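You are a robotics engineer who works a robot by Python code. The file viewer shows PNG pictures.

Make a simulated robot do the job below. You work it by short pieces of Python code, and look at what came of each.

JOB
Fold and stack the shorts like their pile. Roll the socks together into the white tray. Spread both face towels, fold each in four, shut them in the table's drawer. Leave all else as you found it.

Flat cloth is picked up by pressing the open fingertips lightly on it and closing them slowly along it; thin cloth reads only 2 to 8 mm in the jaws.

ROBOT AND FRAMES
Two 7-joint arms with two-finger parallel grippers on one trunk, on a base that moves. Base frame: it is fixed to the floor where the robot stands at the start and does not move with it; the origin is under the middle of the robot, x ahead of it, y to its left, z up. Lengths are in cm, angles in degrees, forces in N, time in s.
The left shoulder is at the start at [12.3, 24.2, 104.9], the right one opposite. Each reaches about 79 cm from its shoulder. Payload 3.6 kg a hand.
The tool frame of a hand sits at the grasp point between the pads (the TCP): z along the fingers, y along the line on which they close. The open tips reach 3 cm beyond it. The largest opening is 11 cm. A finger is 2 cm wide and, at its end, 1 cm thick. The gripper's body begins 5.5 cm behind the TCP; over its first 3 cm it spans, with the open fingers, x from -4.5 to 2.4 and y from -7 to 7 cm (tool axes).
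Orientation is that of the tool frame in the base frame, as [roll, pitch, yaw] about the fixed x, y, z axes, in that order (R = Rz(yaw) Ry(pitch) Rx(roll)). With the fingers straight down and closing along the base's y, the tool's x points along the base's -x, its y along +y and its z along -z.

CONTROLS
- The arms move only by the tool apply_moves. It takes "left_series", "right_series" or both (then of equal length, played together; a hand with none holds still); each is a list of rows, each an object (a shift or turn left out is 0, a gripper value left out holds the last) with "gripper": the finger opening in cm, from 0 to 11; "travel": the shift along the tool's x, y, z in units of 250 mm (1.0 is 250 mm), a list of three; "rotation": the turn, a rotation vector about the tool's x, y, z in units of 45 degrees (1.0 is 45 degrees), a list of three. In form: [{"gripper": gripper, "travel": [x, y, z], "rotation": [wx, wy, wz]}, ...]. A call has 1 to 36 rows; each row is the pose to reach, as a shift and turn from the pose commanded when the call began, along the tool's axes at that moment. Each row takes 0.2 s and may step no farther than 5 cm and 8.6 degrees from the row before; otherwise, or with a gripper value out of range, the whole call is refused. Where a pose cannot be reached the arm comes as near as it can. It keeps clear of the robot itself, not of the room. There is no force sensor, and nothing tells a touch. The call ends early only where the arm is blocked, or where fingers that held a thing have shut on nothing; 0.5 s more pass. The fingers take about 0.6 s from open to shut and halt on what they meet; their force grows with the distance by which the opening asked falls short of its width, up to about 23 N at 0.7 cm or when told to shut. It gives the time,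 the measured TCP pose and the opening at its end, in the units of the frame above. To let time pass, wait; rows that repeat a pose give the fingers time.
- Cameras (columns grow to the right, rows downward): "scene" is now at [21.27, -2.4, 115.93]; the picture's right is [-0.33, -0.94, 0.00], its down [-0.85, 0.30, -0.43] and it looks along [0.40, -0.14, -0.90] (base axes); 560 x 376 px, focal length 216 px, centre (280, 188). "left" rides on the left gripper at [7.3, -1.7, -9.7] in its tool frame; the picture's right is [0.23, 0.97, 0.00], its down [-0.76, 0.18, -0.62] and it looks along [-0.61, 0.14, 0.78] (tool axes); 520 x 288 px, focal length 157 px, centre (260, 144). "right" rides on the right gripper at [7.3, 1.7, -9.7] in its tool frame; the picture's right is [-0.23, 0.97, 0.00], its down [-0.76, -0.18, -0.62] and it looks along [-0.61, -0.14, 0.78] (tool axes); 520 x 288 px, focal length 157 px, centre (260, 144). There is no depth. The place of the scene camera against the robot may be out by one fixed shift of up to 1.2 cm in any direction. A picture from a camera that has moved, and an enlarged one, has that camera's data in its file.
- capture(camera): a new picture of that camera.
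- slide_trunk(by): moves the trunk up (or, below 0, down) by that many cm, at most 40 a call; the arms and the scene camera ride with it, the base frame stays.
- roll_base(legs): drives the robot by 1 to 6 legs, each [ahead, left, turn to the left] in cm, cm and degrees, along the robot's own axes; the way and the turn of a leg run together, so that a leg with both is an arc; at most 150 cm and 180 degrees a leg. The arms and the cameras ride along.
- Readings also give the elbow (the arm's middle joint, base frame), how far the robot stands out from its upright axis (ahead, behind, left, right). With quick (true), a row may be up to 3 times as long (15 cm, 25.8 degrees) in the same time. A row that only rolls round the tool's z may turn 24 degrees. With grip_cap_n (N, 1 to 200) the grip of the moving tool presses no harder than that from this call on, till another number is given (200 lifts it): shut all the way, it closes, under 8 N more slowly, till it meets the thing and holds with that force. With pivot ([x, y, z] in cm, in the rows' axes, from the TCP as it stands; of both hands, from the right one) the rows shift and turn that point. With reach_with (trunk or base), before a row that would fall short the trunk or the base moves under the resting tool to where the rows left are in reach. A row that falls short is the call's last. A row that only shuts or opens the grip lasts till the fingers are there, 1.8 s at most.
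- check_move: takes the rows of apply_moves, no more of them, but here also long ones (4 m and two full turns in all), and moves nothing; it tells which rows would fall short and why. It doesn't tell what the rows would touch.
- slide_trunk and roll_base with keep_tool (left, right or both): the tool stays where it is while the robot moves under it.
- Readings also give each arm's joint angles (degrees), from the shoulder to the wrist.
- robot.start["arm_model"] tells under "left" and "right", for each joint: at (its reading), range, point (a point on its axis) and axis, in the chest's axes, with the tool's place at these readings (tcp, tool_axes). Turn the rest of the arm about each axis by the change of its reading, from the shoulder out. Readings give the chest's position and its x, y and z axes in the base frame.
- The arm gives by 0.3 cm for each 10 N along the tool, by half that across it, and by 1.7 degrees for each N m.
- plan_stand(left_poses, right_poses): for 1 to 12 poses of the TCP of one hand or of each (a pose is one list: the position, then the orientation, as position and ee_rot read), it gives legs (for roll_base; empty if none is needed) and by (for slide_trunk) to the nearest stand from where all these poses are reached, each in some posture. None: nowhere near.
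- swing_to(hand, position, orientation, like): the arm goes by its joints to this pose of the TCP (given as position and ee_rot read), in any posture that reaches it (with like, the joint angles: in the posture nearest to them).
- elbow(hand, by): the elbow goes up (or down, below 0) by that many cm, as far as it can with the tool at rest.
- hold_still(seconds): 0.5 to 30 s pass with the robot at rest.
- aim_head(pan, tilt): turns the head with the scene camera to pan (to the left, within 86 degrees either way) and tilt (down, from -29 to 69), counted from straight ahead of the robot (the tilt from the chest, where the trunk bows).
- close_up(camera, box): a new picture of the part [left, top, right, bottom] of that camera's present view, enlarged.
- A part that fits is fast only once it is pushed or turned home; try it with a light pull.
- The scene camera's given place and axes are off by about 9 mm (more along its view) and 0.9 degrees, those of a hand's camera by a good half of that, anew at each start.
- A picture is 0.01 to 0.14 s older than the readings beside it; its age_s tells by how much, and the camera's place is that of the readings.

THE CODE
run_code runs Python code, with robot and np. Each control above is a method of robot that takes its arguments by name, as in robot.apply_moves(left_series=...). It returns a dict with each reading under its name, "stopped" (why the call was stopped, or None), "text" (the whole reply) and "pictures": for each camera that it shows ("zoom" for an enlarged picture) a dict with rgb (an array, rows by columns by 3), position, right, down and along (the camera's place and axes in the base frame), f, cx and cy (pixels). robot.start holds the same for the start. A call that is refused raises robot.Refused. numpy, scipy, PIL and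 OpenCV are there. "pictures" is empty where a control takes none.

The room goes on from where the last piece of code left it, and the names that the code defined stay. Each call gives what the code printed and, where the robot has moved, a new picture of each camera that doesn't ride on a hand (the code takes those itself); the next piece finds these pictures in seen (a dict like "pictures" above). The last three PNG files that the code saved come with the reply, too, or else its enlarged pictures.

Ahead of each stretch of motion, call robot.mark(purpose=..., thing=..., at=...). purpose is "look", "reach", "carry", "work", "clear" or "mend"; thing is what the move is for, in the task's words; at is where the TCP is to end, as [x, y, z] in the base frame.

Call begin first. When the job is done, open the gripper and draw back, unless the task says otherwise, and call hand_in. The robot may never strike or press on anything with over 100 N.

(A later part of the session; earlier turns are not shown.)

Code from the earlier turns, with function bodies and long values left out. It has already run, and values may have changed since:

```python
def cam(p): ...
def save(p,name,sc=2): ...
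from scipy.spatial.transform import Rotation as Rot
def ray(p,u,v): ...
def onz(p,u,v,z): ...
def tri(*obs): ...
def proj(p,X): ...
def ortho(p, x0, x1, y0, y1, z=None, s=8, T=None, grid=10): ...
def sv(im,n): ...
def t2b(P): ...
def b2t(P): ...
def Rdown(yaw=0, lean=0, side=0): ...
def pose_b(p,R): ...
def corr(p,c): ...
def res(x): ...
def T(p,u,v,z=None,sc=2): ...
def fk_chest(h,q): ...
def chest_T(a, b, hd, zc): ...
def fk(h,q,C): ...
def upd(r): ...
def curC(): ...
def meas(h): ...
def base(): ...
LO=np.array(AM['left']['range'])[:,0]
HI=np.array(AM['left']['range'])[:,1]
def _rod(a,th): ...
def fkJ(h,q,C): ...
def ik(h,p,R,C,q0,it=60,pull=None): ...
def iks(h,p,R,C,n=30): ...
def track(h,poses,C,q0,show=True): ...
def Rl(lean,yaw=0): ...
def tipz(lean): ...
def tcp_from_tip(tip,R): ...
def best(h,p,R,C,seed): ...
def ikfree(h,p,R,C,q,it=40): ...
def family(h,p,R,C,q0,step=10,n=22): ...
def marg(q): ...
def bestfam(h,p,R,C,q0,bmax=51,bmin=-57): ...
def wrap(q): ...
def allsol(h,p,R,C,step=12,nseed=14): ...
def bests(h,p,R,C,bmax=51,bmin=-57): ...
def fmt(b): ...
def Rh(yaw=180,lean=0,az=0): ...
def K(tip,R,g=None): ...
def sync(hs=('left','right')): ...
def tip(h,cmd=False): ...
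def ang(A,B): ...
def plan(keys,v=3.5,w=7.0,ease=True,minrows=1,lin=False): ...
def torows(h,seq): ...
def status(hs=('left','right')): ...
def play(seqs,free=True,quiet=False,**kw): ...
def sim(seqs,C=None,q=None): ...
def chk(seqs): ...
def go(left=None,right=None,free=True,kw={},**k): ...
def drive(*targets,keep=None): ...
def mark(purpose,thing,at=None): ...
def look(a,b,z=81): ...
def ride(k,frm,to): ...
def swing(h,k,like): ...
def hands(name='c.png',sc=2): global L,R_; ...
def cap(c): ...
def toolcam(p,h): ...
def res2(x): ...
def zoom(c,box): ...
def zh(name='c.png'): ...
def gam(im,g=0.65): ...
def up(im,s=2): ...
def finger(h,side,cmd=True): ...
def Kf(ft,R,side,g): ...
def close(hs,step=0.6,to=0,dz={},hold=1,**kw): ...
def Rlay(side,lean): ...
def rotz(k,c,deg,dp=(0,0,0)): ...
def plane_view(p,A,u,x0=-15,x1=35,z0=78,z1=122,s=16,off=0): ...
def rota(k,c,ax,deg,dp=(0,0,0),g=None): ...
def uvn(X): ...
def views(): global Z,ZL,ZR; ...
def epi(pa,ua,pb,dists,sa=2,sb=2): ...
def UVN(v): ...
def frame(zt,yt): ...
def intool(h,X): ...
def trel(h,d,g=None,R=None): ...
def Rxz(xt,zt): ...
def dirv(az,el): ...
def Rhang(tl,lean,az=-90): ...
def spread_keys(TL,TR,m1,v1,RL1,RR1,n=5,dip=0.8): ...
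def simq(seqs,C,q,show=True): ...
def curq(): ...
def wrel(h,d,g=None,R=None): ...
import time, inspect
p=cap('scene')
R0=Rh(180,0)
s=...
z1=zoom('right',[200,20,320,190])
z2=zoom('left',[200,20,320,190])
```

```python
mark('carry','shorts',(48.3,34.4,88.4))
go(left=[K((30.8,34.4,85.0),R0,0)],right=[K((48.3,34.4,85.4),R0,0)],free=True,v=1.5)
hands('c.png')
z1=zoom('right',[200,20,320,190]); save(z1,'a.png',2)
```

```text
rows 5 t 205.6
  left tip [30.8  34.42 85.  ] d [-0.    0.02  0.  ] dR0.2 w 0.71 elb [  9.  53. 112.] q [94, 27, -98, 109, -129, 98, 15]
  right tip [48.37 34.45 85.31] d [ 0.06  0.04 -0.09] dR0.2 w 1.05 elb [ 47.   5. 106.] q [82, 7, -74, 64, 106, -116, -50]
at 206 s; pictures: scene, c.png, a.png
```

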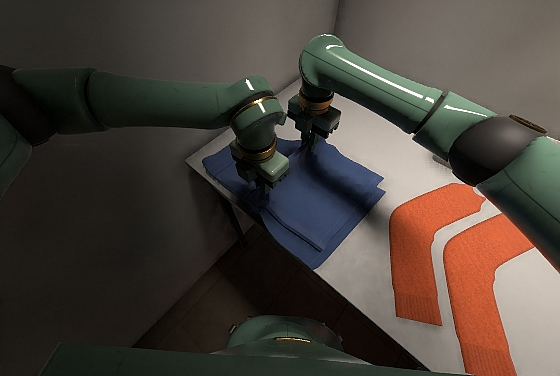

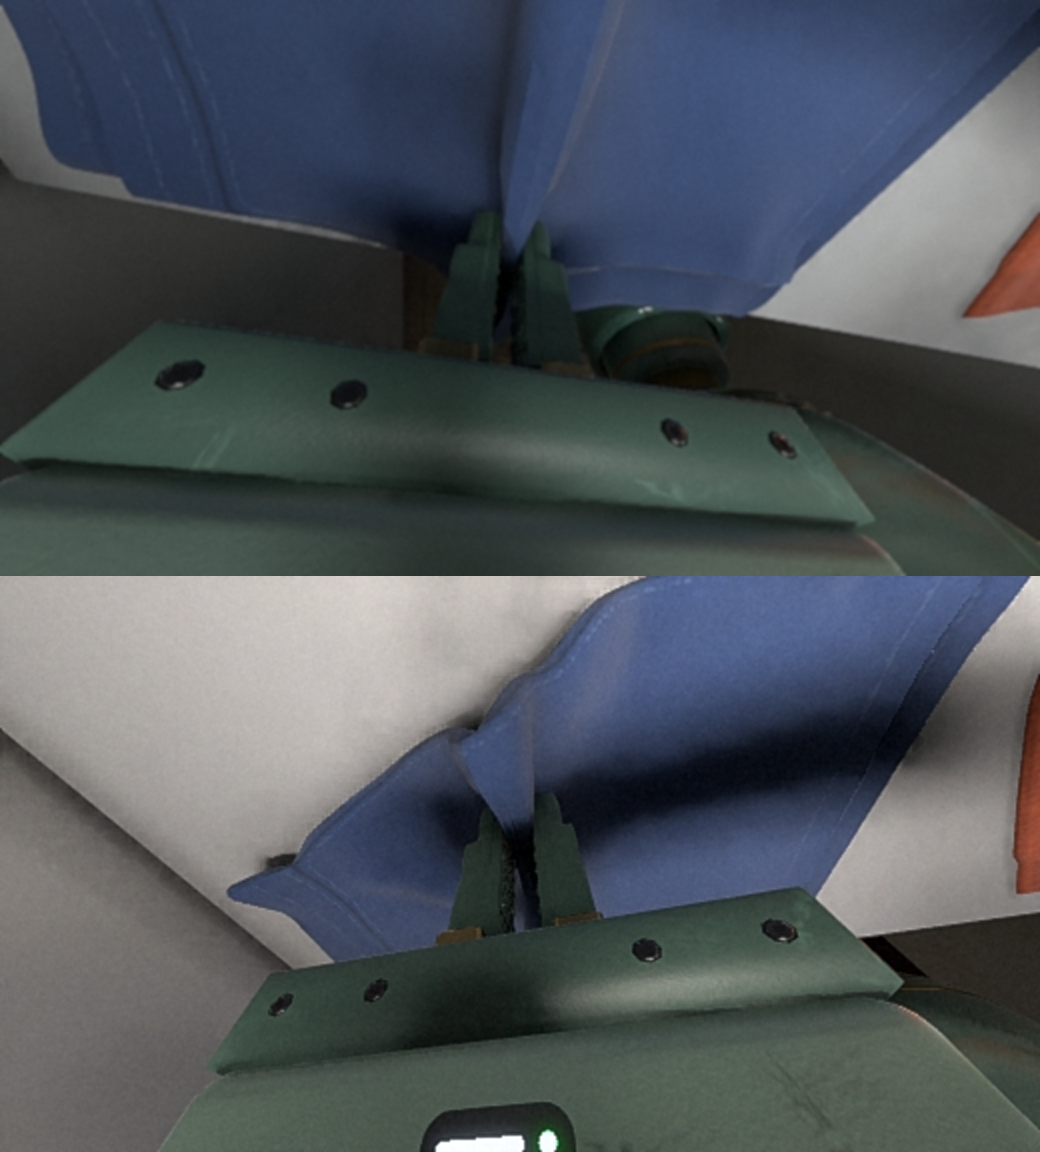

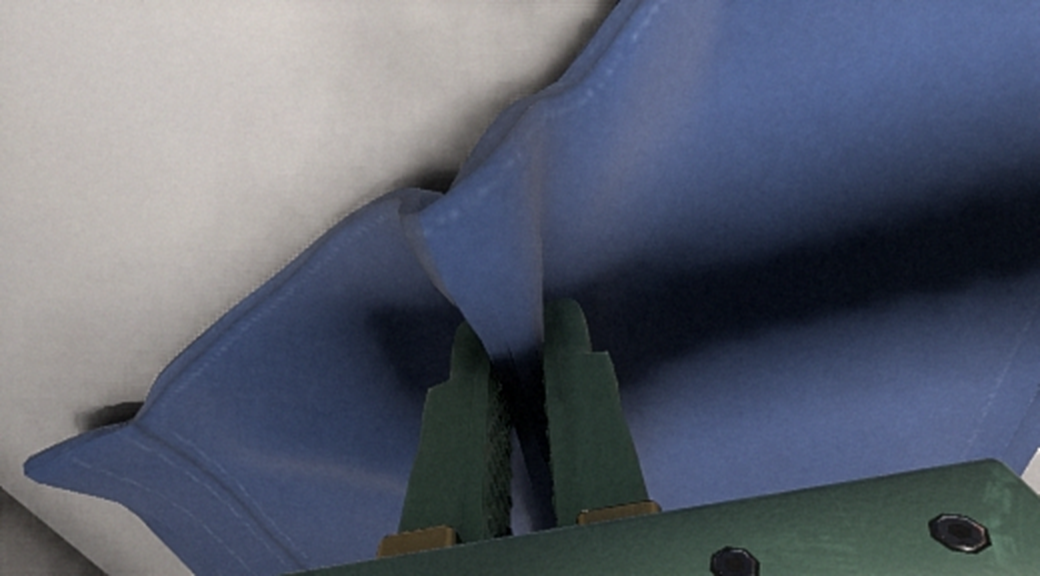

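```python
go(left=[K((30.8,34.4,91.0),R0,0)],right=[K((48.3,34.4,91.4),R0,0)],free=True,v=1.8)
hands('c.png')
z1=zoom('right',[200,20,320,190]); save(z1,'a.png',2)
z2=zoom('scene',[180,100,400,290]); save(z2,'b.png',2)
```

```text
rows 5 t 207.3
  left tip [30.84 34.35 90.9 ] d [ 0.06 -0.07 -0.1 ] dR0.4 w 0.71 elb [  9.  53. 115.] q [100, 27, -94, 110, -124, 104, 13]
  right tip [48.3  34.38 91.33] d [ 0.   -0.03 -0.07] dR0.2 w 1.05 elb [ 48.   6. 110.] q [89, 8, -74, 67, 116, -122, -43]
at 207 s; pictures: scene, c.png, a.png, b.png
```

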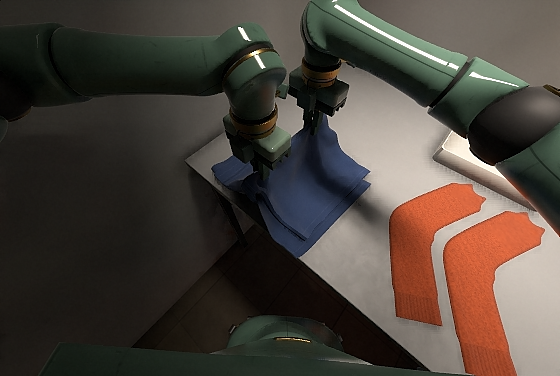

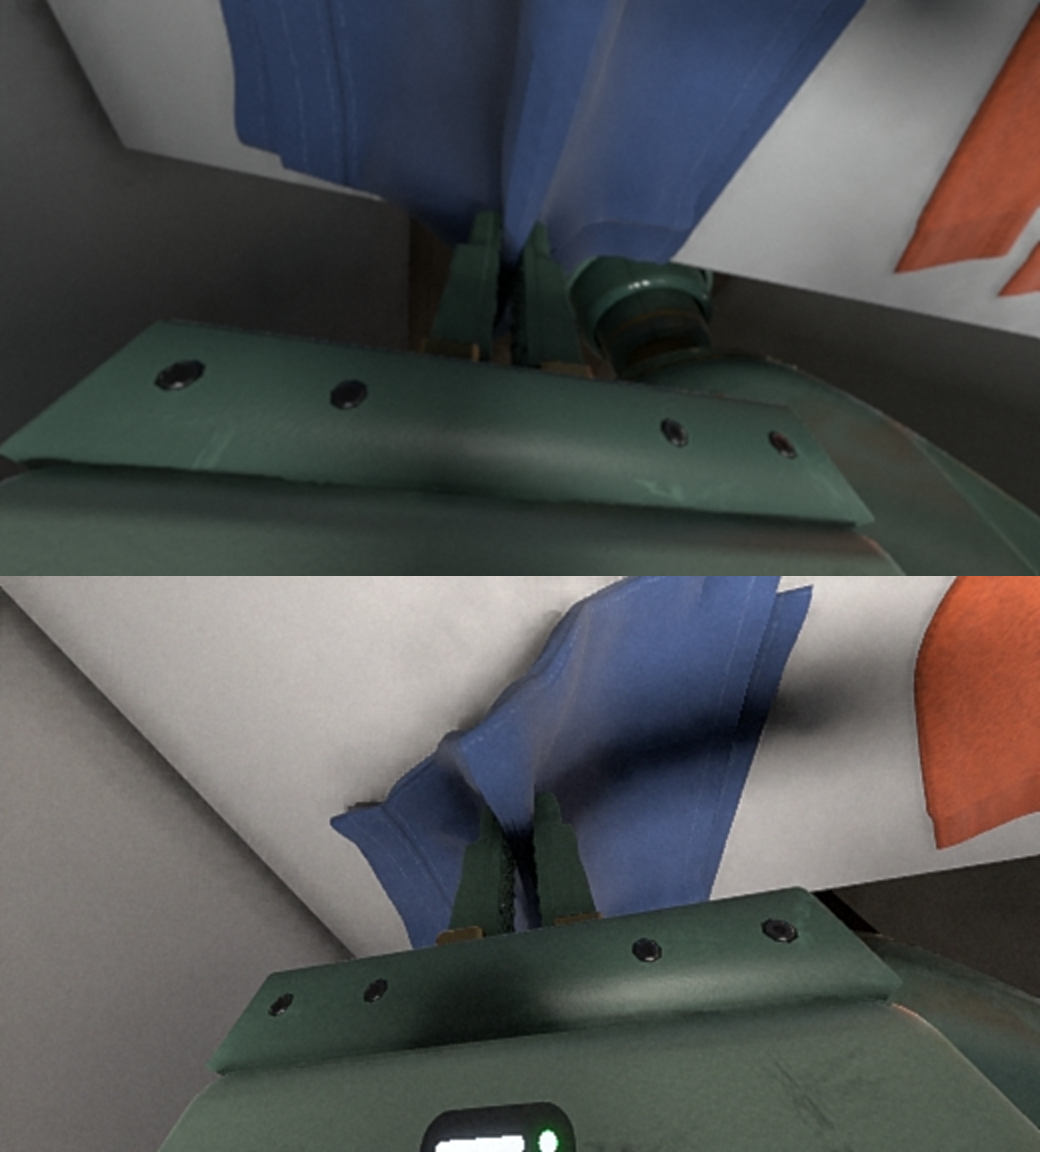

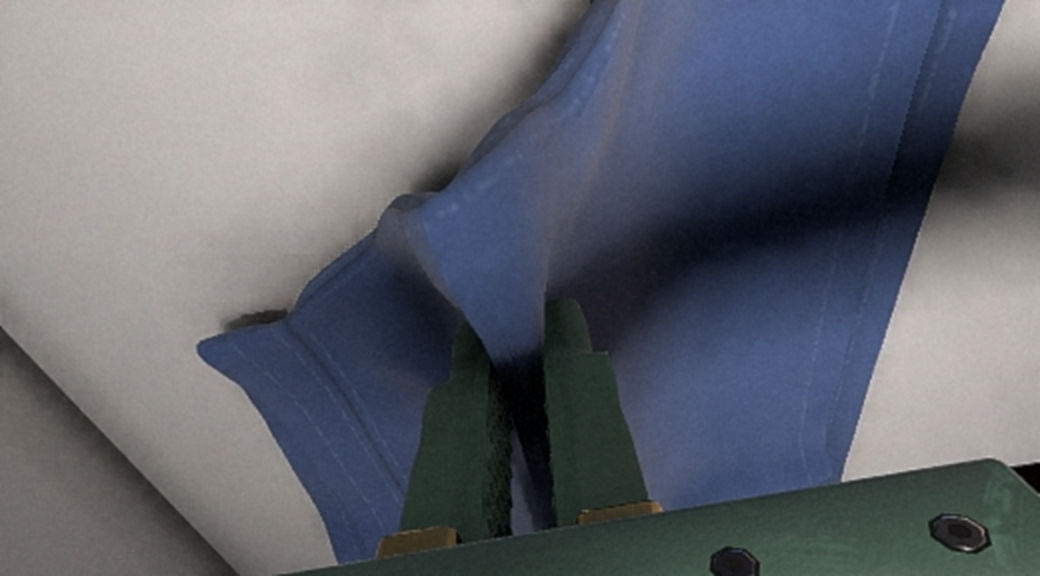

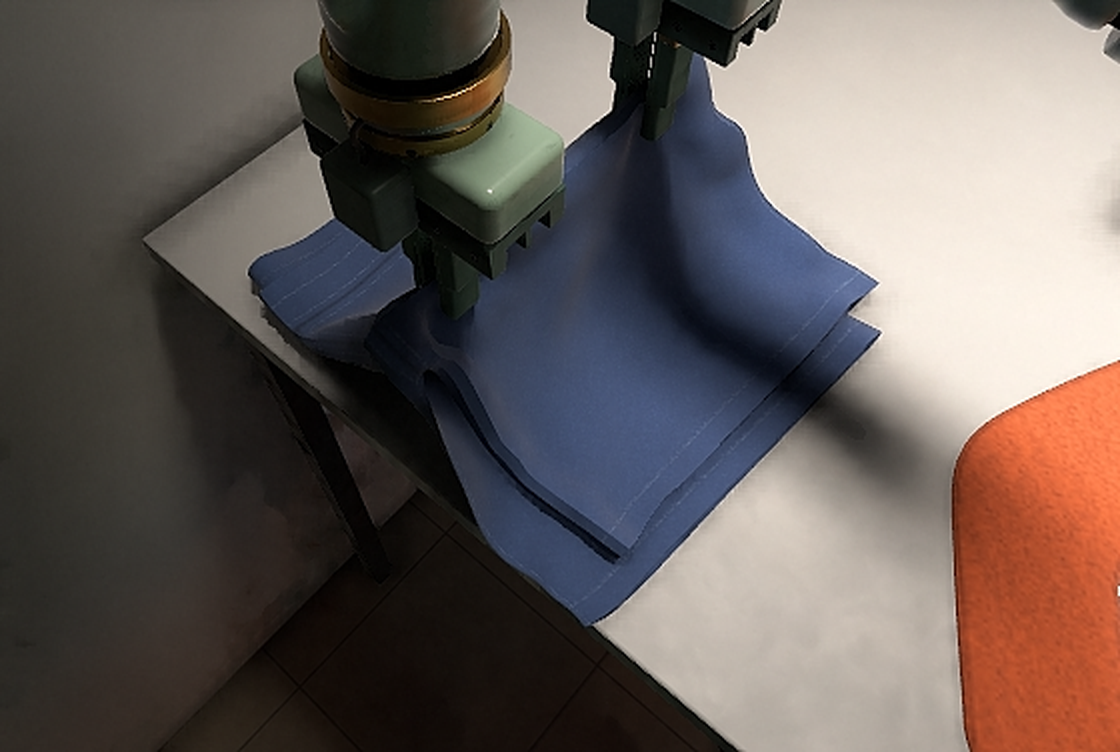

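```python
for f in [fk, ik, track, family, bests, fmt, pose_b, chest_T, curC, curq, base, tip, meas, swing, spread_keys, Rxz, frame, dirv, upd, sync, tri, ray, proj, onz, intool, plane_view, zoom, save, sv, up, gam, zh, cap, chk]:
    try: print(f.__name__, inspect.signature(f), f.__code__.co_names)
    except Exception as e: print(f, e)
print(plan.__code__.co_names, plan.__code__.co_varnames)
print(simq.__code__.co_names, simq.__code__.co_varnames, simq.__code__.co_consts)
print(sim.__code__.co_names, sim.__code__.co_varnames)
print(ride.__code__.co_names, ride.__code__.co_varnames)
print(base(), curC(), curq())
print(np.round(Rlay('left',45),2) if True else '')
print(K((1,2,3),R0,0))
print(type(s), type(s['left']), s['left'][0])
```

```text
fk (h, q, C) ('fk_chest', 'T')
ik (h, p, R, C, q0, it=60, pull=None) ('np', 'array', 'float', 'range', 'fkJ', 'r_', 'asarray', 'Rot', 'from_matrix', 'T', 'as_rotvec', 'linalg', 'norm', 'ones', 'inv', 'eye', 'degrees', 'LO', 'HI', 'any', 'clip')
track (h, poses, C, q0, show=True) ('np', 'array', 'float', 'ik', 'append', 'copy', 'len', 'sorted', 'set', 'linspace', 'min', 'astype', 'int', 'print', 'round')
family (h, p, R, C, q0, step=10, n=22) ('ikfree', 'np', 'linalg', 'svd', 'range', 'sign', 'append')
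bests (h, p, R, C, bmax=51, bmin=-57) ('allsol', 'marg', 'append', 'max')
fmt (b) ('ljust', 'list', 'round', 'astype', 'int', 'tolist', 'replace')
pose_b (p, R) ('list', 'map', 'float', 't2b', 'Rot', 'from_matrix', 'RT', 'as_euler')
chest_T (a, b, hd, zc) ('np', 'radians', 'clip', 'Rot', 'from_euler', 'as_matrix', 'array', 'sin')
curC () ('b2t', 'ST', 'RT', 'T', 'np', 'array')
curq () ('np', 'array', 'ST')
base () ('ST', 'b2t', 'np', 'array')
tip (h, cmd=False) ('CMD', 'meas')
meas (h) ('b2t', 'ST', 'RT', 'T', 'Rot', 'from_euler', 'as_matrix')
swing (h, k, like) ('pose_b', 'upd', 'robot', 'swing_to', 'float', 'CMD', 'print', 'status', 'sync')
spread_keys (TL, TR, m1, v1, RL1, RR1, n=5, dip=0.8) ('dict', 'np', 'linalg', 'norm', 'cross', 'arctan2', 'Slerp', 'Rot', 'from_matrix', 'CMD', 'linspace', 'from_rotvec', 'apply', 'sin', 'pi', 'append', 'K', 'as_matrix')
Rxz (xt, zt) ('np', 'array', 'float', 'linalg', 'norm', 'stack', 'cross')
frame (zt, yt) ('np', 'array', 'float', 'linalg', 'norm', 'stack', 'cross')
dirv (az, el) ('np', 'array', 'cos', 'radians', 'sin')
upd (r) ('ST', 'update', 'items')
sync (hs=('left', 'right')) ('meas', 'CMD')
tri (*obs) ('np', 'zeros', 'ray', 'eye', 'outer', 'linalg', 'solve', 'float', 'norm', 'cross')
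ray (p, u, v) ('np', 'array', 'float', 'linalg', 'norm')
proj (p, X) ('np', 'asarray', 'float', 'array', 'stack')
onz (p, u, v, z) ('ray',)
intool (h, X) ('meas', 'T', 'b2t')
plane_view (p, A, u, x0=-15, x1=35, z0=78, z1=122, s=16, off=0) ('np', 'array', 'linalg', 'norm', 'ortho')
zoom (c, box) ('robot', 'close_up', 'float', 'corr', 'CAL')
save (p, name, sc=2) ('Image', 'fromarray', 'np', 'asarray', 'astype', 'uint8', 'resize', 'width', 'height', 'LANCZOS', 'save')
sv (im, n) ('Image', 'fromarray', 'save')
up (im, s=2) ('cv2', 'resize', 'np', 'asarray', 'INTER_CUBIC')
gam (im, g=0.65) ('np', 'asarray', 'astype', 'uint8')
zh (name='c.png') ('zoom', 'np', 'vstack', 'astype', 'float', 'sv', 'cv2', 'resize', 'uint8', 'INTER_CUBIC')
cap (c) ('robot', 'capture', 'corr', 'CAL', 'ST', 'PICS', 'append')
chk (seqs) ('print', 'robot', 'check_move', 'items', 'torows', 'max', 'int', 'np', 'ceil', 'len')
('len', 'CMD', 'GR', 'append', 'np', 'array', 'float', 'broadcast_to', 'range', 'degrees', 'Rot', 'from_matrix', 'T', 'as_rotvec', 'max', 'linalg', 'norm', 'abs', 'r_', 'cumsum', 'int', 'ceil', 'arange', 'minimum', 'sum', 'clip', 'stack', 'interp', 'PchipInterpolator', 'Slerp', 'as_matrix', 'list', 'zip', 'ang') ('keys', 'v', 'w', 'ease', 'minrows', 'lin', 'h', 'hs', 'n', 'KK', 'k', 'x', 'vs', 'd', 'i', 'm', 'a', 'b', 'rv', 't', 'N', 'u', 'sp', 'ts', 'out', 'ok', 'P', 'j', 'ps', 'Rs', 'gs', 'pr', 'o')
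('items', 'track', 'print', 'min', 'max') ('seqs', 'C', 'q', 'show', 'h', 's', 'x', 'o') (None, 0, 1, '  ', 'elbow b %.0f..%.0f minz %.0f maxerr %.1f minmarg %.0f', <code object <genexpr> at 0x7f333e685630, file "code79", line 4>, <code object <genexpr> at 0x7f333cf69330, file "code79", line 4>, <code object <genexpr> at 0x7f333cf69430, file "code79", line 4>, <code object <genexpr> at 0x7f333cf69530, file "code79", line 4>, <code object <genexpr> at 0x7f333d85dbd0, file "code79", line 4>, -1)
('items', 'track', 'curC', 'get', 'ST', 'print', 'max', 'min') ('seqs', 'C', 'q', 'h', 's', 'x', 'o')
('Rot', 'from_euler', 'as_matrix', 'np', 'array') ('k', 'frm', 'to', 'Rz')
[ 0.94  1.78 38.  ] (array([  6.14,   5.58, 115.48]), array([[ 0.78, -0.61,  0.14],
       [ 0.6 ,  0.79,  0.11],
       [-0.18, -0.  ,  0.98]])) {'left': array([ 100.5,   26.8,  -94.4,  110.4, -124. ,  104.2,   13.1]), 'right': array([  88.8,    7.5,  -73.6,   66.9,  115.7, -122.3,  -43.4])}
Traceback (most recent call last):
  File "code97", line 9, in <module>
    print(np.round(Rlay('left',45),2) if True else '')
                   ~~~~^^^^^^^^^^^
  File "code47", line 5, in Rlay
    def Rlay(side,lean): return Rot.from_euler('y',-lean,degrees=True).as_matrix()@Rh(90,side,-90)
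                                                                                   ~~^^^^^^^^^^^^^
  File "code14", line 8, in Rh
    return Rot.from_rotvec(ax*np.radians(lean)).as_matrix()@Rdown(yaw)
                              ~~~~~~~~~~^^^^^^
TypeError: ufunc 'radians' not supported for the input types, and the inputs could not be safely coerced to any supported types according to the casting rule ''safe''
at 207 s; pictures: none, as the robot has not moved
```

```python
print(K((1,2,3),R0,0))
print(type(s), type(s['left']), s['left'][0])
o=track('left',[(x[0],x[1]) for x in s['left']],curC(),curq()['left'],show=False)
print(o[0])
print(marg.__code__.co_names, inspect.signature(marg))
print(LO,HI)
print(ride(K((30,30,90),R0,0),(0,0,38),(0,0,0)))
```

```text
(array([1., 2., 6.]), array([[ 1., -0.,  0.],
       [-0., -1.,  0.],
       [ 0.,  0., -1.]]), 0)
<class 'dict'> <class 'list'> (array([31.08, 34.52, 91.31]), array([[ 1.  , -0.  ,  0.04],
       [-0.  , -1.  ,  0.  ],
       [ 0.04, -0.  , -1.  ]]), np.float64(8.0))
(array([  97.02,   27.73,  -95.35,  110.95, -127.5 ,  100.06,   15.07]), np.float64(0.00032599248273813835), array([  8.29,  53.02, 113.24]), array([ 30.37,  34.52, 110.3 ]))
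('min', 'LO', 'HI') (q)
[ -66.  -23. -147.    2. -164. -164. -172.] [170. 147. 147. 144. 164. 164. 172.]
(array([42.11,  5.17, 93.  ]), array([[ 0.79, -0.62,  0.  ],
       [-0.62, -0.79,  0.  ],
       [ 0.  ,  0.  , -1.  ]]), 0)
at 207 s; pictures: none, as the robot has not moved
```

```python
def dense(k0,keys,dp=4.0,dr=10.0):
    out=[]; a=k0
    for b in keys:
        rv=Rot.from_matrix(a[1].T@b[1]).as_rotvec()
        n=int(max(1,np.ceil(np.linalg.norm(b[0]-a[0])/dp),np.ceil(np.degrees(np.linalg.norm(rv))/dr)))
        for i in range(1,n+1):
            t=i/n; out.append((a[0]+(b[0]-a[0])*t,a[1]@Rot.from_rotvec(rv*t).as_matrix()))
        a=b
    return out
def evalp(h,keys,C,q0):
    f=fk(h,q0,C); k0=(np.array(f[0]),np.array(f[1]))
    o=track(h,dense(k0,keys),C,q0,show=False)
    return dict(err=max(x[1] for x in o),marg=min(marg(x[0]) for x in o),bmin=min(x[2][1] for x in o),bmax=max(x[2][1] for x in o),zmin=min(x[2][2] for x in o),q=o[-1][0],o=o)
print(fk('left',curq()['left'],curC()), meas('left'))
def laykeys(b,side):
    return [K((55.5,b,108.5),Rlay(side,10),0),K((54.5,b,103),Rlay(side,15),0),K((44,b,93),Rlay(side,35),0),K((32,b,85),Rlay(side,55),0),K((25,b,88),Rlay(side,55),3)]
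import itertools
t0=time.time(); res=[]
q0=curq()
for a_,b_,hd,zc in itertools.product([-6,0,6],[-14,-6,2],[-15,-30,-45],[122,132]):
    C=chest_T(a_,b_,hd,zc)
    eL=evalp('left',laykeys(-33.5,0),C,q0['left']); eR=evalp('right',laykeys(-51,0),C,q0['right'])
    res.append(((a_,b_,hd,zc),eL,eR))
print(time.time()-t0)
res.sort(key=lambda r:-(min(r[1]['marg'],r[2]['marg'],r[2]['bmin']+66)-10*max(r[1]['err'],r[2]['err'])))
for S,eL,eR in res[:15]:
    print(S,'L err%.1f m%.0f'%(eL['err'],eL['marg']),np.round(eL['q']),'R err%.1f m%.0f bmin%.0f'%(eR['err'],eR['marg'],eR['bmin']),np.round(eR['q']))
```

```text
(array([30.84, 34.31, 93.93]), array([[ 1.,  0., -0.],
       [ 0., -1.,  0.],
       [-0., -0., -1.]]), array([[ -3.02,  20.47, 115.14],
       [ -7.2 ,  25.84, 115.14],
       [ -3.2 ,  34.3 , 115.18],
       [  8.78,  52.8 , 115.05],
       [ 17.28,  48.24, 114.33],
       [ 30.9 ,  34.24, 112.94],
       [ 30.88,  34.26, 107.43]])) (array([30.86, 34.33, 93.9 ]), array([[ 1.  , -0.  , -0.01],
       [-0.  , -1.  ,  0.  ],
       [-0.01, -0.  , -1.  ]]))
5.565615892410278
(-6, -14, -30, 122) L err2.5 m2 [  96.  -20. -127.  103. -162.  125.   27.] R err4.7 m11 bmin-58 [  7.  46. -32. 127.  33. -53. -52.]
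(0, -14, -30, 132) L err5.7 m2 [  74.  -20. -132.   89. -162.  111.   30.] R err2.8 m14 bmin-54 [ -7.  44. -32. 111.  24. -30. -64.]
(0, -14, -45, 122) L err1.6 m2 [  92.  -20. -128.  107. -160.  139.   36.] R err5.7 m1 bmin-66 [  90.   45. -130.  124.   -5.  -44.   21.]
(0, -14, -30, 122) L err6.2 m2 [  93.  -18. -122.  109. -162.  123.   29.] R err0.5 m10 bmin-64 [ 18.  68. -57. 134.   8. -44. -18.]
(6, -6, -45, 132) L err6.2 m2 [  71.  -21. -128.   77. -159.  115.   29.] R err5.0 m8 bmin-45 [   7.   41.  -34.   96.   73.  -33. -114.]
(6, -14, -45, 132) L err6.3 m2 [  71.  -15. -129.   93. -162.  123.   36.] R err3.6 m9 bmin-58 [ 24.  52. -72. 108.   9. -22. -41.]
(0, -6, -45, 122) L err3.1 m3 [  92.  -20. -123.   93. -159.  131.   26.] R err7.2 m11 bmin-50 [ 28.  50. -47. 114.  56. -41. -75.]
(6, -14, -45, 122) L err7.0 m4 [  89.  -14. -121.  112. -160.  132.   39.] R err2.4 m2 bmin-64 [ 48.  64. -87. 132.  11. -37. -22.]
(-6, -14, -15, 132) L err7.1 m2 [  76.  -20. -130.   84. -161.   95.   21.] R err2.4 m12 bmin-48 [-22.  19.   1. 113.  42. -41. -95.]
(-6, -14, -30, 132) L err5.2 m3 [  77.  -15. -133.   88. -161.  105.   29.] R err7.5 m12 bmin-50 [ -4.  24. -20. 103.  42. -42. -91.]
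(0, -14, -45, 132) L err1.5 m1 [  74.  -22. -140.   87. -159.  122.   39.] R err7.7 m2 bmin-58 [ 43.  44. -90. 100.   1. -25. -21.]
(-6, -14, -15, 122) L err7.8 m3 [  98.  -18. -120.  104. -155.  105.   21.] R err0.0 m8 bmin-69 [ 14.  79. -58. 136.  -6. -50.   9.]
(0, -6, -30, 122) L err8.7 m3 [  96.  -20. -118.   96. -151.  110.   25.] R err2.1 m16 bmin-46 [-11.  31.   6. 124.  66. -61. -94.]
(6, -14, -30, 132) L err9.0 m4 [  73.  -19. -128.   93. -159.  110.   31.] R err0.0 m27 bmin-61 [ -6.  60. -47. 116. -13. -25. -20.]
(6, 2, -45, 122) L err9.3 m3 [  94.  -20. -117.   86. -146.  113.   27.] R err5.2 m10 bmin-40 [   9.   21.    6.  106.   84.  -83. -111.]
at 207 s; pictures: none, as the robot has not moved
```

```python
def lay2(b,side):
    A=[K((55.5,b,108.5),Rlay(side,10),0),K((54.5,b,103),Rlay(side,15),0),K((45,b,94),Rlay(side,33),0)]
    B=[K((45,b,94),Rlay(side,33),0),K((32,b,85),Rlay(side,58),0),K((26,b,88),Rlay(side,58),3)]
    return A,B
def two(h,A,B,S1,S2,q):
    C1=chest_T(*S1); C2=chest_T(*S2)
    e1=evalp(h,A,C1,q)
    q=e1['q']; o=[]
    for t in (0.33,0.66,1):
        S=np.array(S1)+(np.array(S2)-np.array(S1))*t
        oo=track(h,[(A[-1][0],A[-1][1])],chest_T(*S),q,show=False); q=oo[0][0]; o+=oo
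    e2=evalp(h,B,C2,q)
    o=e1['o']+o+e2['o']
    return dict(err=max(x[1] for x in o),marg=min(marg(x[0]) for x in o),bmin=min(x[2][1] for x in o),bmax=max(x[2][1] for x in o),q=o[-1][0],o=o)
t0=time.time(); res=[]
for a_,b_,hd,zc,db in itertools.product([0,5,9],[-18,-12,-6],[-15,-30,-42],[120,128],[12,18]):
    S1=(a_,b_,hd,zc); S2=(a_-db,b_,hd,zc)
    eL=two('left',*lay2(-33.5,0),S1,S2,q0['left']); eR=two('right',*lay2(-51,0),S1,S2,q0['right'])
    res.append((S1+(db,),eL,eR))
print(time.time()-t0)
res.sort(key=lambda r:-(min(r[1]['marg'],r[2]['marg'],r[2]['bmin']+66)-10*max(r[1]['err'],r[2]['err'])))
for S,eL,eR in res[:15]:
    print(S,'L err%.1f m%.0f'%(eL['err'],eL['marg']),np.round(eL['q']),'R err%.1f m%.0f bmin%.0f'%(eR['err'],eR['marg'],eR['bmin']),np.round(eR['q']))
```

```text
7.483768701553345
(9, -6, -42, 120, 18) L err0.0 m3 [ 100.  -20. -131.   92. -157.  127.   24.] R err0.0 m17 bmin-56 [ 43.  42. -57. 105.  49. -40. -64.]
(9, -12, -42, 120, 18) L err0.0 m2 [ 102.  -17. -134.  106. -156.  128.   35.] R err0.0 m19 bmin-62 [ 43.  40. -62. 113.  36. -46. -47.]
(5, -12, -30, 120, 18) L err0.0 m1 [ 103.  -22. -134.   97. -158.  119.   27.] R err0.0 m28 bmin-64 [ 38.  49. -58. 116.  28. -47. -35.]
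(5, -18, -42, 120, 12) L err0.0 m4 [ 103.  -19. -136.  118. -154.  131.   47.] R err0.0 m3 bmin-65 [ 44.  40. -72. 122.  24. -55. -30.]
(9, -18, -42, 120, 18) L err0.0 m3 [ 104.  -16. -137.  119. -156.  129.   46.] R err0.0 m17 bmin-67 [ 45.  36. -71. 118.  26. -55. -32.]
(0, -18, -30, 120, 18) L err0.0 m2 [ 108.  -14. -141.  109. -158.  111.   38.] R err0.0 m14 bmin-67 [ 49.  38. -70. 111.  24. -56. -23.]
(0, -18, -30, 120, 12) L err0.0 m2 [ 106.  -20. -137.  111. -157.  120.   38.] R err0.0 m14 bmin-67 [ 42.  47. -69. 123.  19. -57. -19.]
(0, -12, -30, 120, 18) L err0.0 m4 [ 105.  -18. -137.   95. -155.  110.   29.] R err0.7 m16 bmin-61 [ 39.  39. -52. 107.  35. -49. -46.]
(5, -18, -30, 120, 18) L err0.0 m3 [ 107.  -20. -138.  111. -157.  118.   39.] R err0.0 m23 bmin-69 [ 42.  45. -67. 121.  21. -57. -21.]
(9, -12, -42, 128, 18) L err0.0 m2 [  85.  -19. -143.   89. -158.  117.   36.] R err0.6 m7 bmin-58 [ 35.  33. -64.  93.  32. -30. -59.]
(5, -12, -42, 120, 12) L err0.0 m3 [ 101.  -19. -133.  105. -157.  131.   34.] R err0.7 m3 bmin-60 [ 40.  43. -61. 116.  35. -46. -47.]
(5, -12, -42, 120, 18) L err0.0 m2 [ 104.  -12. -136.  107. -157.  123.   35.] R err0.7 m3 bmin-60 [ 47.  34. -64. 105.  37. -46. -48.]
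(0, -12, -30, 120, 12) L err0.0 m1 [ 101.  -22. -133.   97. -161.  122.   25.] R err0.7 m16 bmin-61 [ 30.  48. -48. 118.  32. -49. -42.]
(5, -12, -30, 128, 18) L err0.9 m2 [  85.  -21. -141.   81. -160.  107.   28.] R err0.0 m22 bmin-61 [ 30.  41. -59.  97.  21. -32. -43.]
(5, -18, -42, 120, 18) L err0.9 m2 [ 106.  -11. -141.  119. -157.  123.   46.] R err0.0 m3 bmin-65 [ 50.  31. -73. 111.  27. -54. -32.]
at 207 s; pictures: none, as the robot has not moved
```

```python
rng=np.random.default_rng(0)
def score(x,detail=False):
    a_,b_,hd,zc,da,db,dh,sL,sR=x
    S1=(a_,b_,hd,zc); S2=(a_+da,b_+db,hd+dh,zc)
    eL=two('left',*lay2(-33.5,sL),S1,S2,q0['left']); eR=two('right',*lay2(-51,sR),S1,S2,q0['right'])
    sc=min(eL['marg'],eR['marg'],2*(eR['bmin']+63),22)-10*max(eL['err'],eR['err'])-0.05*(abs(sL)+abs(sR))-0.08*np.hypot(da,db)-0.08*abs(dh)
    if detail: print(np.round(x),'sc %.1f'%sc,'L err%.1f m%.0f'%(eL['err'],eL['marg']),np.round(eL['q']),'R err%.1f m%.0f bmin%.0f'%(eR['err'],eR['marg'],eR['bmin']),np.round(eR['q']))
    return sc
lo=np.array([-10,-20,-70,112,-22,-10,-25,-15,-15]); hi=np.array([9,15,-10,135,0,10,25,15,15])
t0=time.time()
pop=[np.array([9,-6,-42,120,-18,0,0,0,0.]),np.array([5,-12,-30,120,-18,0,0,0,0.])]+[lo+(hi-lo)*rng.random(9) for _ in range(60)]
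pop=[(score(x),x) for x in pop]
while time.time()-t0<70:
    pop.sort(key=lambda r:-r[0]); pop=pop[:10]
    for i in range(12):
        x=np.clip(pop[rng.integers(6)][1]+(hi-lo)*0.1*rng.standard_normal(9),lo,hi); pop.append((score(x),x))
pop.sort(key=lambda r:-r[0])
for sc,x in pop[:6]: score(x,True)
```

```text
[  9.  -2. -37. 112. -17.  -3. -13.  -3.   0.] sc 7.5 L err0.0 m10 [ 118.  -13. -125.  107. -147.  136.   26.] R err0.0 m10 bmin-57 [ 57.  35. -55. 112.  61. -56. -62.]
[  6.  -5. -40. 113. -13.  -5. -12.  -7.   2.] sc 7.3 L err0.0 m12 [ 115.  -10. -124.  115. -146.  143.   32.] R err0.0 m10 bmin-57 [ 52.  31. -58. 119.  50. -64. -51.]
[  8.  -3. -35. 115. -14.  -6. -18.  -4.  -2.] sc 7.1 L err0.0 m10 [ 110.  -13. -127.  111. -148.  139.   35.] R err0.0 m12 bmin-57 [ 51.  34. -60. 113.  56. -52. -63.]
[  9.  -3. -42. 112. -18.  -6.  -9.  -5.   3.] sc 6.9 L err0.0 m10 [ 117.   -9. -124.  116. -149.  140.   30.] R err0.0 m10 bmin-58 [ 59.  33. -63. 118.  48. -62. -45.]
[  9.  -6. -43. 116. -16.  -2.  -8.  -4.  -2.] sc 6.5 L err0.0 m9 [ 108.  -14. -128.  106. -150.  138.   30.] R err0.0 m12 bmin-57 [ 50.  35. -58. 110.  57. -50. -66.]
[  9.  -3. -39. 112. -15.  -2. -12.  -2.   1.] sc 6.2 L err0.0 m9 [ 118.  -14. -123.  108. -147.  138.   28.] R err0.0 m15 bmin-57 [ 56.  38. -56. 116.  58. -57. -59.]
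at 207 s; pictures: none, as the robot has not moved
```

```python
S0=tuple(base()); S1=(7,-4,-38); S2=(-7,-8,-50)
AL,BL=lay2(-33.5,-3); AR,BR=lay2(-51,0)
kL=ride(AL[0],S1,S0); kR=ride(AR[0],S1,S0)
print(kL[0],kR[0],np.linalg.norm(kL[0]-kR[0]))
def mixk(k0,k1,t,dp=(0,0,0)):
    rv=Rot.from_matrix(k0[1].T@k1[1]).as_rotvec()
    return (k0[0]+(k1[0]-k0[0])*t+np.array(dp,float),k0[1]@Rot.from_rotvec(rv*t).as_matrix(),k1[2])
m1L=K((31.5,34.4,102),R0,0); m1R=K((49,34.4,102.4),R0,0)
s=plan(dict(left=[m1L,kL],right=[m1R,kR]),v=1.8)
sim(s)
qq={h:track(h,[(x[0],x[1]) for x in s[h]],curC(),curq()[h],show=False)[-1][0] for h in s}
for h,(A,B) in dict(left=(AL,BL),right=(AR,BR)).items():
    e=two(h,A,B,S1+(115.6,),S2+(115.6,),qq[h]); print(h,e['err'],e['marg'],e['bmin'])
    for x in e['o'][::2]: print('   ',np.round(x[0]),np.round(x[2]))
```

```text
[ 41.32  41.15 111.45] [ 58.15  36.96 111.45] 17.342992618602725
   left 0 [31. 34. 95.] [ 101.   27.  -94.  110. -123.  105.   13.] err0.0 elb [  9.  53. 116.]
   left 2 [31. 34. 98.] [ 105.   27.  -92.  110. -120.  108.   11.] err0.0 elb [  9.  53. 118.]
   left 5 [ 31.  34. 103.] [ 111.   26.  -89.  108. -116.  113.    7.] err0.0 elb [  9.  52. 121.]
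   left 7 [ 32.  34. 106.] [ 115.   25.  -89.  106. -114.  115.    4.] err0.0 elb [  9.  52. 122.]
   left 10 [ 34.  36. 109.] [ 121.   21.  -93.   96. -114.  118.   -9.] err0.0 elb [ 10.  50. 125.]
   left 12 [ 37.  38. 110.] [ 123.   17.  -96.   86. -114.  119.  -20.] err0.0 elb [ 11.  48. 127.]
   left 15 [ 41.  41. 111.] [ 125.   10. -101.   71. -115.  119.  -34.] err0.0 elb [ 14.  46. 128.]
   left max elbow b 53 min 46, minz 116 maxerr 0.0 minmarg 33
   right 0 [48. 34. 95.] [  90.    7.  -74.   67.  117. -123.  -43.] err0.0 elb [ 48.   6. 110.]
   right 2 [48. 34. 99.] [  94.    7.  -74.   66.  123. -127.  -40.] err0.0 elb [ 48.   6. 113.]
   right 5 [ 49.  34. 104.] [ 100.    7.  -74.   63.  131. -132.  -38.] err0.0 elb [ 48.   6. 116.]
   right 7 [ 49.  34. 106.] [ 103.    7.  -74.   62.  133. -133.  -37.] err0.0 elb [ 48.   6. 118.]
   right 10 [ 52.  35. 109.] [ 106.    6.  -71.   56.  131. -131.  -38.] err0.0 elb [ 47.   6. 119.]
   right 12 [ 55.  36. 110.] [ 107.    4.  -69.   46.  126. -129.  -43.] err0.0 elb [ 46.   7. 120.]
   right 15 [ 58.  37. 111.] [ 110.   -3.  -66.   27.  118. -123.  -56.] err0.0 elb [ 44.  10. 122.]
   right max elbow b 10 min 6, minz 110 maxerr 0.0 minmarg 20
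left 0.00402246143312879 8.22506295269568 -27.782009401091468
    [ 125.   10. -101.   70. -115.  119.  -34.] [ 52.  -6. 128.]
    [ 120.   10. -102.   80. -121.  113.  -22.] [ 53.  -6. 125.]
    [ 118.    5. -105.   90. -129.  113.   -5.] [ 52.  -9. 124.]
    [ 115.   -4. -110.   95. -136.  115.    8.] [ 49. -13. 122.]
    [ 117.   19. -115.  106. -139.  111.    6.] [ 47. -12. 123.]
    [ 119.   31. -119.  109. -140.  108.    4.] [ 45. -10. 123.]
    [ 115.   18. -124.  114. -150.  116.   18.] [ 42. -17. 122.]
    [ 110.    2. -130.  111. -155.  126.   28.] [ 36. -23. 119.]
    [ 108.  -10. -130.  107. -153.  134.   31.] [ 30. -27. 118.]
right 0.013495904261849944 14.815381916460026 -57.10007860727357
    [ 110.   -2.  -66.   28.  118. -123.  -56.] [ 25. -44. 122.]
    [  99.   11.  -66.   55.  112. -114.  -49.] [ 21. -50. 116.]
    [  88.   28.  -65.   85.  103. -102.  -44.] [ 13. -55. 110.]
    [ 74.  41. -61. 104.  89. -88. -46.] [  6. -57. 106.]
    [ 81.  10. -64.  73.  85. -85. -56.] [  5. -53. 106.]
    [ 86.  -8. -64.  47.  83. -79. -68.] [  4. -48. 109.]
    [ 74.   9. -66.  77.  71. -69. -60.] [ -4. -53. 102.]
    [ 61.  22. -65.  93.  57. -55. -61.] [-12. -54.  97.]
    [ 53.  32. -63. 106.  50. -48. -60.] [-18. -54.  96.]
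at 207 s; pictures: none, as the robot has not moved
```

```python
mark('carry','shorts',kR[0])
play(s)
hands('c.png')
z2=zoom('scene',[160,20,440,260]); save(z2,'b.png',2)
```

```text
rows 16 t 211.1
  left tip [ 41.28  41.7  108.47] d [-0.02  0.01 -0.03] dR0.4 w 0.71 elb [ 14.  45. 128.] q [125, 10, -102, 71, -114, 118, -33]
  right tip [ 58.32  37.58 108.47] d [ 0.04  0.11 -0.03] dR0.0 w 1.05 elb [ 44.  10. 122.] q [110, -3, -67, 26, 118, -123, -57]
at 212 s; pictures: scene, c.png, b.png
```

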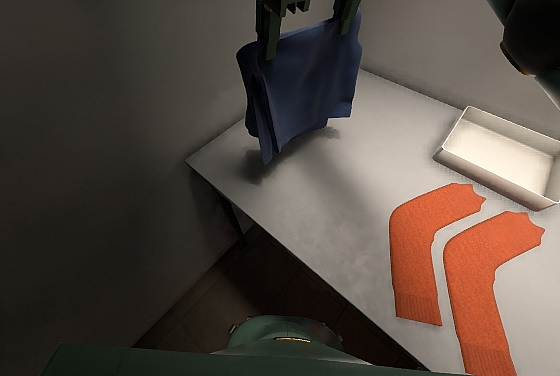

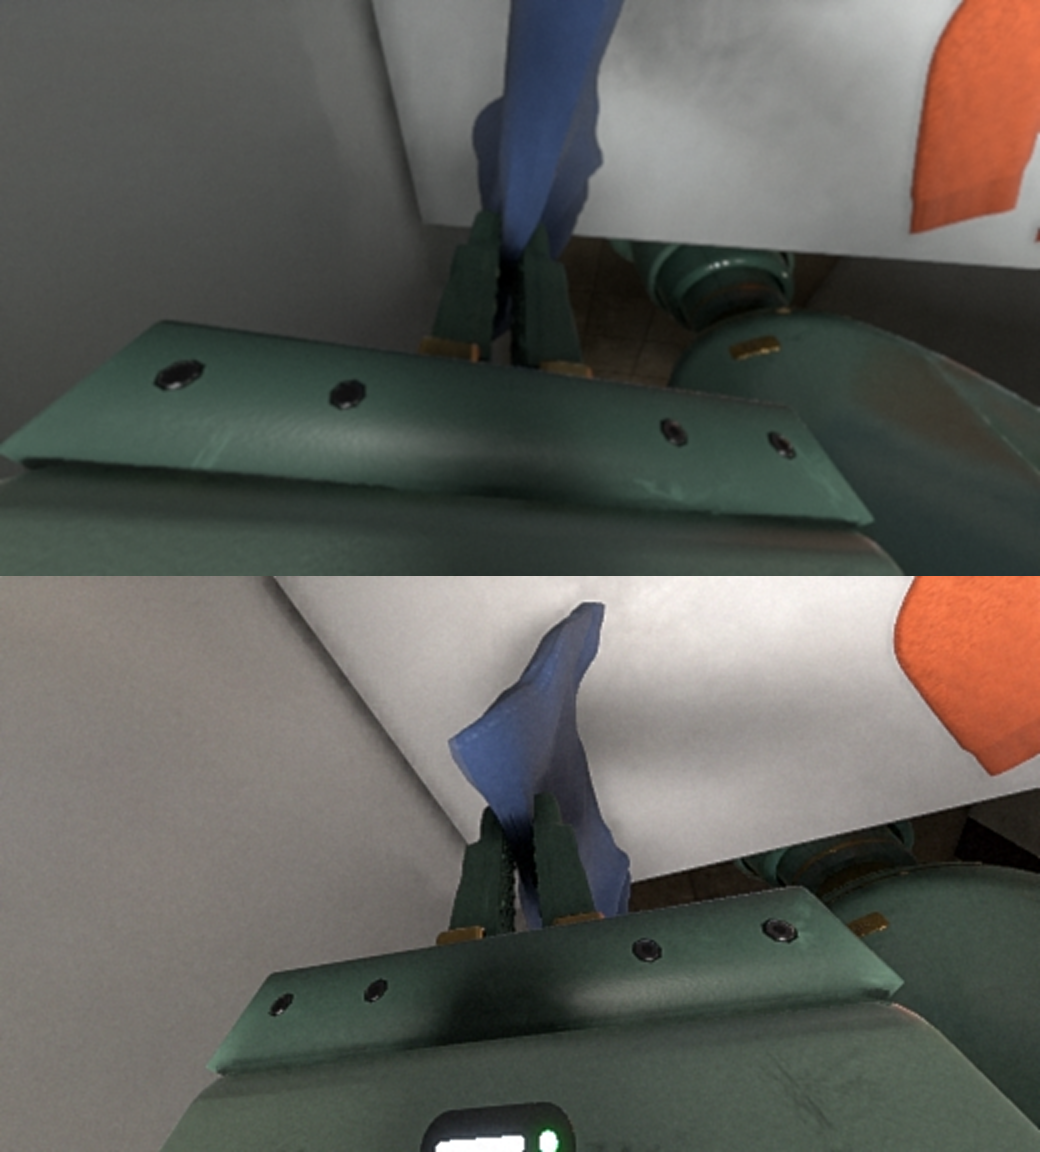

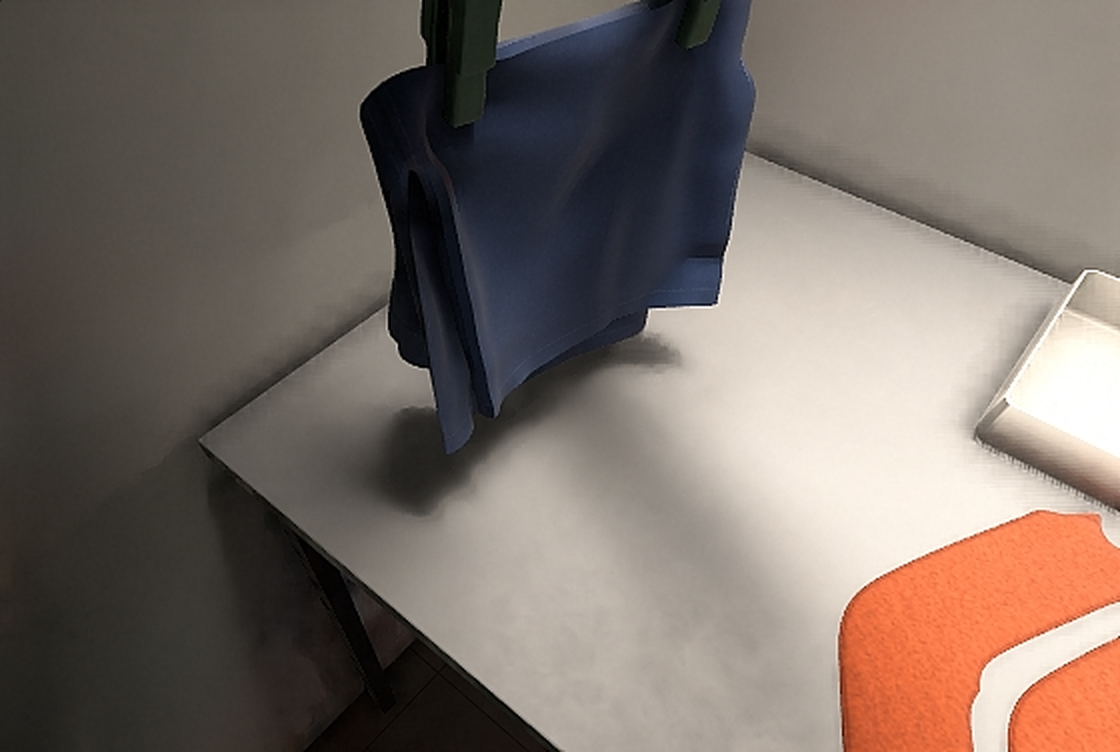

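```python
z2=zoom('scene',[160,20,440,260])
A=tip('left'); B=tip('right'); u=(B-A); u[2]=0; u/=np.linalg.norm(u); n=np.array([u[1],-u[0],0])
def onplane(p,uu,vv,A,n,sc=2):
    o=b2t(np.array(p['position'])); X=b2t(np.array(p['position'])+ray(p,uu/sc,vv/sc)) if np.ndim(ray(p,uu/sc,vv/sc))==1 else None
    d=X-o; t=((A-o)@n)/(d@n); return o+t*d
print(ray(z2,100,100))
for nm,(uu,vv) in dict(lowleg_in=(450,452),topleg_in=(495,415),topleg_out=(718,303),lowleg_out=(645,330),waist_in=(405,360),crest_in=(365,100),crest_out=(750,5)).items():
    for off in (0,2,-2):
        X=onplane(z2,uu,vv,A+n*off,n); print(nm,off,np.round(X,1),'along %.1f'%((X-A)@u), 'r %.1f'%np.linalg.norm(X[:2]-base()[:2]),end=' | ')
    print()
p=cap('scene')
for nm,(uu,vv) in dict(tray1=(433,155),tray2=(466,107),tray3=(553,210)).items(): print(nm,T(p,uu,vv,86,1))
```

```text
(array([  8.28,  17.82, 127.78]), array([ 0.01,  0.87, -0.49]))
Traceback (most recent call last):
  File "code104", line 9, in <module>
    X=onplane(z2,uu,vv,A+n*off,n); print(nm,off,np.round(X,1),'along %.1f'%((X-A)@u), 'r %.1f'%np.linalg.norm(X[:2]-base()[:2]),end=' | ')
  File "code104", line 5, in onplane
    d=X-o; t=((A-o)@n)/(d@n); return o+t*d
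      ~^~
TypeError: unsupported operand type(s) for -: 'NoneType' and 'float'
at 213 s; pictures: 333_zoom.png
```

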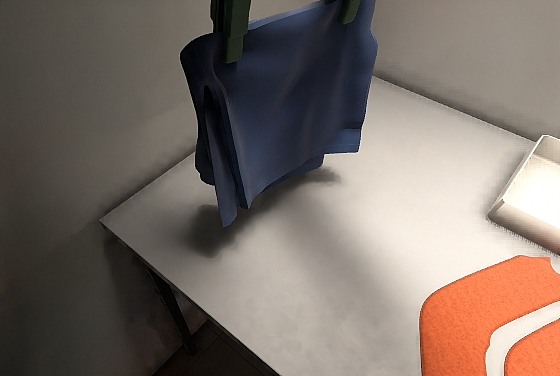

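```python
def onplane(p,uu,vv,A,n,sc=2):
    o,d=ray(p,uu/sc,vv/sc); X=b2t(o+d); o=b2t(o); d=X-o
    t=((np.asarray(A)-o)@n)/(d@n); return o+t*d
for nm,(uu,vv) in dict(lowleg_in=(445,452),topleg_in=(495,415),topleg_out=(718,303),lowleg_out=(645,330),waist_in=(405,360),crest_in=(365,100),crest_out=(750,5)).items():
    for off in (0,2,-2):
        X=onplane(z2,uu,vv,A+n*off,n); print(nm,off,np.round(X,1),'al %.1f'%((X-A)@u), 'r %.1f'%np.linalg.norm(X[:2]-base()[:2]),end=' | ')
    print()
p=cap('scene')
for nm,(uu,vv) in dict(tray1=(433,155),tray2=(466,107),tray3=(553,210)).items(): print(nm,T(p,uu,vv,86,1))
save(p,'a.png',2)
```

```text
lowleg_in 0 [39.4 42.2 79.8] al -1.9 r 55.8 | lowleg_in 2 [37.9 40.5 82.6] al -3.0 r 53.5 | lowleg_in -2 [40.9 43.9 76.9] al -0.9 r 58.0 | 
topleg_in 0 [44.7 40.9 81.1] al 3.6 r 58.7 | topleg_in 2 [42.9 39.2 83.9] al 2.2 r 56.3 | topleg_in -2 [46.5 42.5 78.4] al 4.9 r 61.1 | 
topleg_out 0 [72.3 34.2 79.9] al 31.9 r 78.4 | topleg_out 2 [68.9 33.  82.8] al 28.9 r 74.8 | topleg_out -2 [75.7 35.4 77.1] al 35.0 r 82.0 | 
lowleg_out 0 [62.1 36.7 81.8] al 21.4 r 70.4 | lowleg_out 2 [59.3 35.3 84.5] al 19.0 r 67.3 | lowleg_out -2 [64.9 38.  79.1] al 23.8 r 73.5 | 
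waist_in 0 [37.1 42.7 92.3] al -4.3 r 54.6 | waist_in 2 [35.8 41.  94.4] al -5.2 r 52.4 | waist_in -2 [38.4 44.4 90.2] al -3.4 r 56.8 | 
crest_in 0 [ 37.3  42.7 110.1] al -4.1 r 54.7 | crest_in 2 [ 35.9  40.9 111.2] al -5.0 r 52.5 | crest_in -2 [ 38.6  44.4 109.1] al -3.2 r 56.9 | 
crest_out 0 [ 65.1  35.9 107.9] al 24.5 r 72.7 | crest_out 2 [ 62.1  34.6 109.1] al 21.9 r 69.4 | crest_out -2 [ 68.   37.3 106.7] al 27.0 r 75.9 | 
tray1 [66.23  8.43 86.  ]
tray2 [90.85  8.19 86.  ]
tray3 [ 67.75 -16.41  86.  ]
at 213 s; pictures: a.png
```

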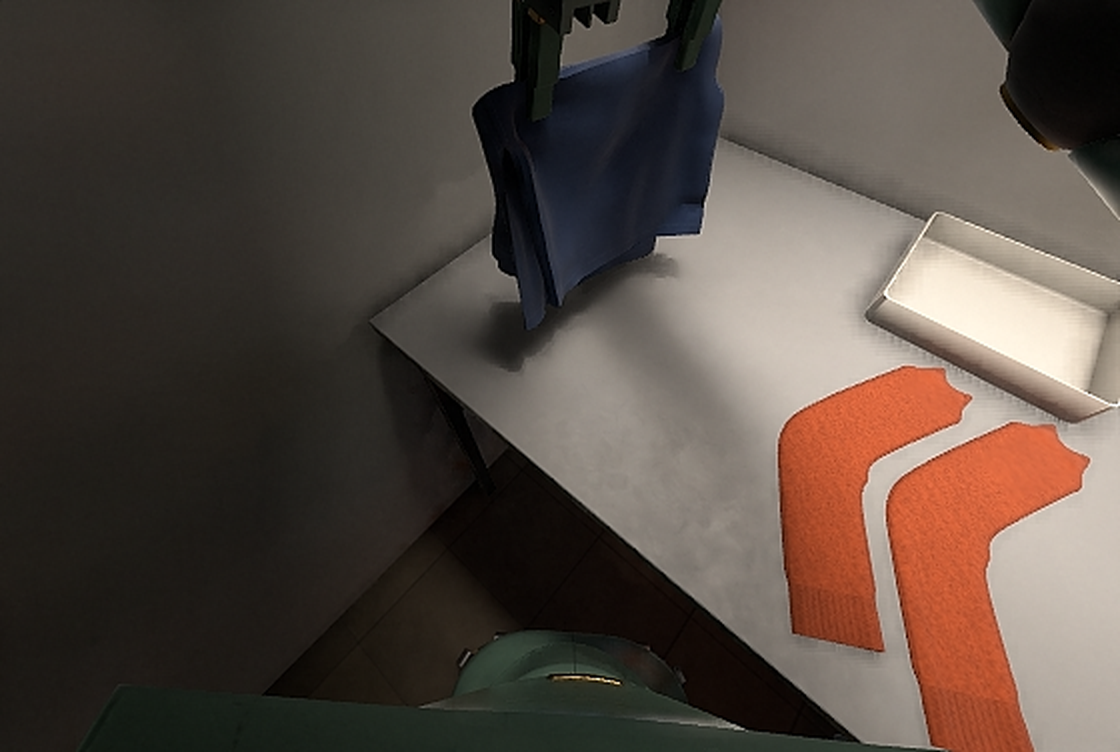

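```python
mark('carry','shorts',AR[0][0])
drive((-6,-1,5),S1)
status()
hands('c.png')
p=cap('scene'); save(p,'a.png',2)
```

```text
base [  7.21  -3.86 -37.1 ] None [72.0, 30.0, 34.0, 30.0]
  left tip [ 56.51 -32.44 108.48] d [0. 0. 0.] dR0.0 w 0.71 elb [ 53.  -5. 128.] q [125, 10, -102, 71, -114, 118, -34]
  right tip [ 56.91 -49.97 108.41] d [0. 0. 0.] dR0.0 w 0.75 elb [ 26. -43. 122.] q [110, -3, -67, 26, 118, -123, -57]
at 219 s; pictures: scene, c.png, a.png
```

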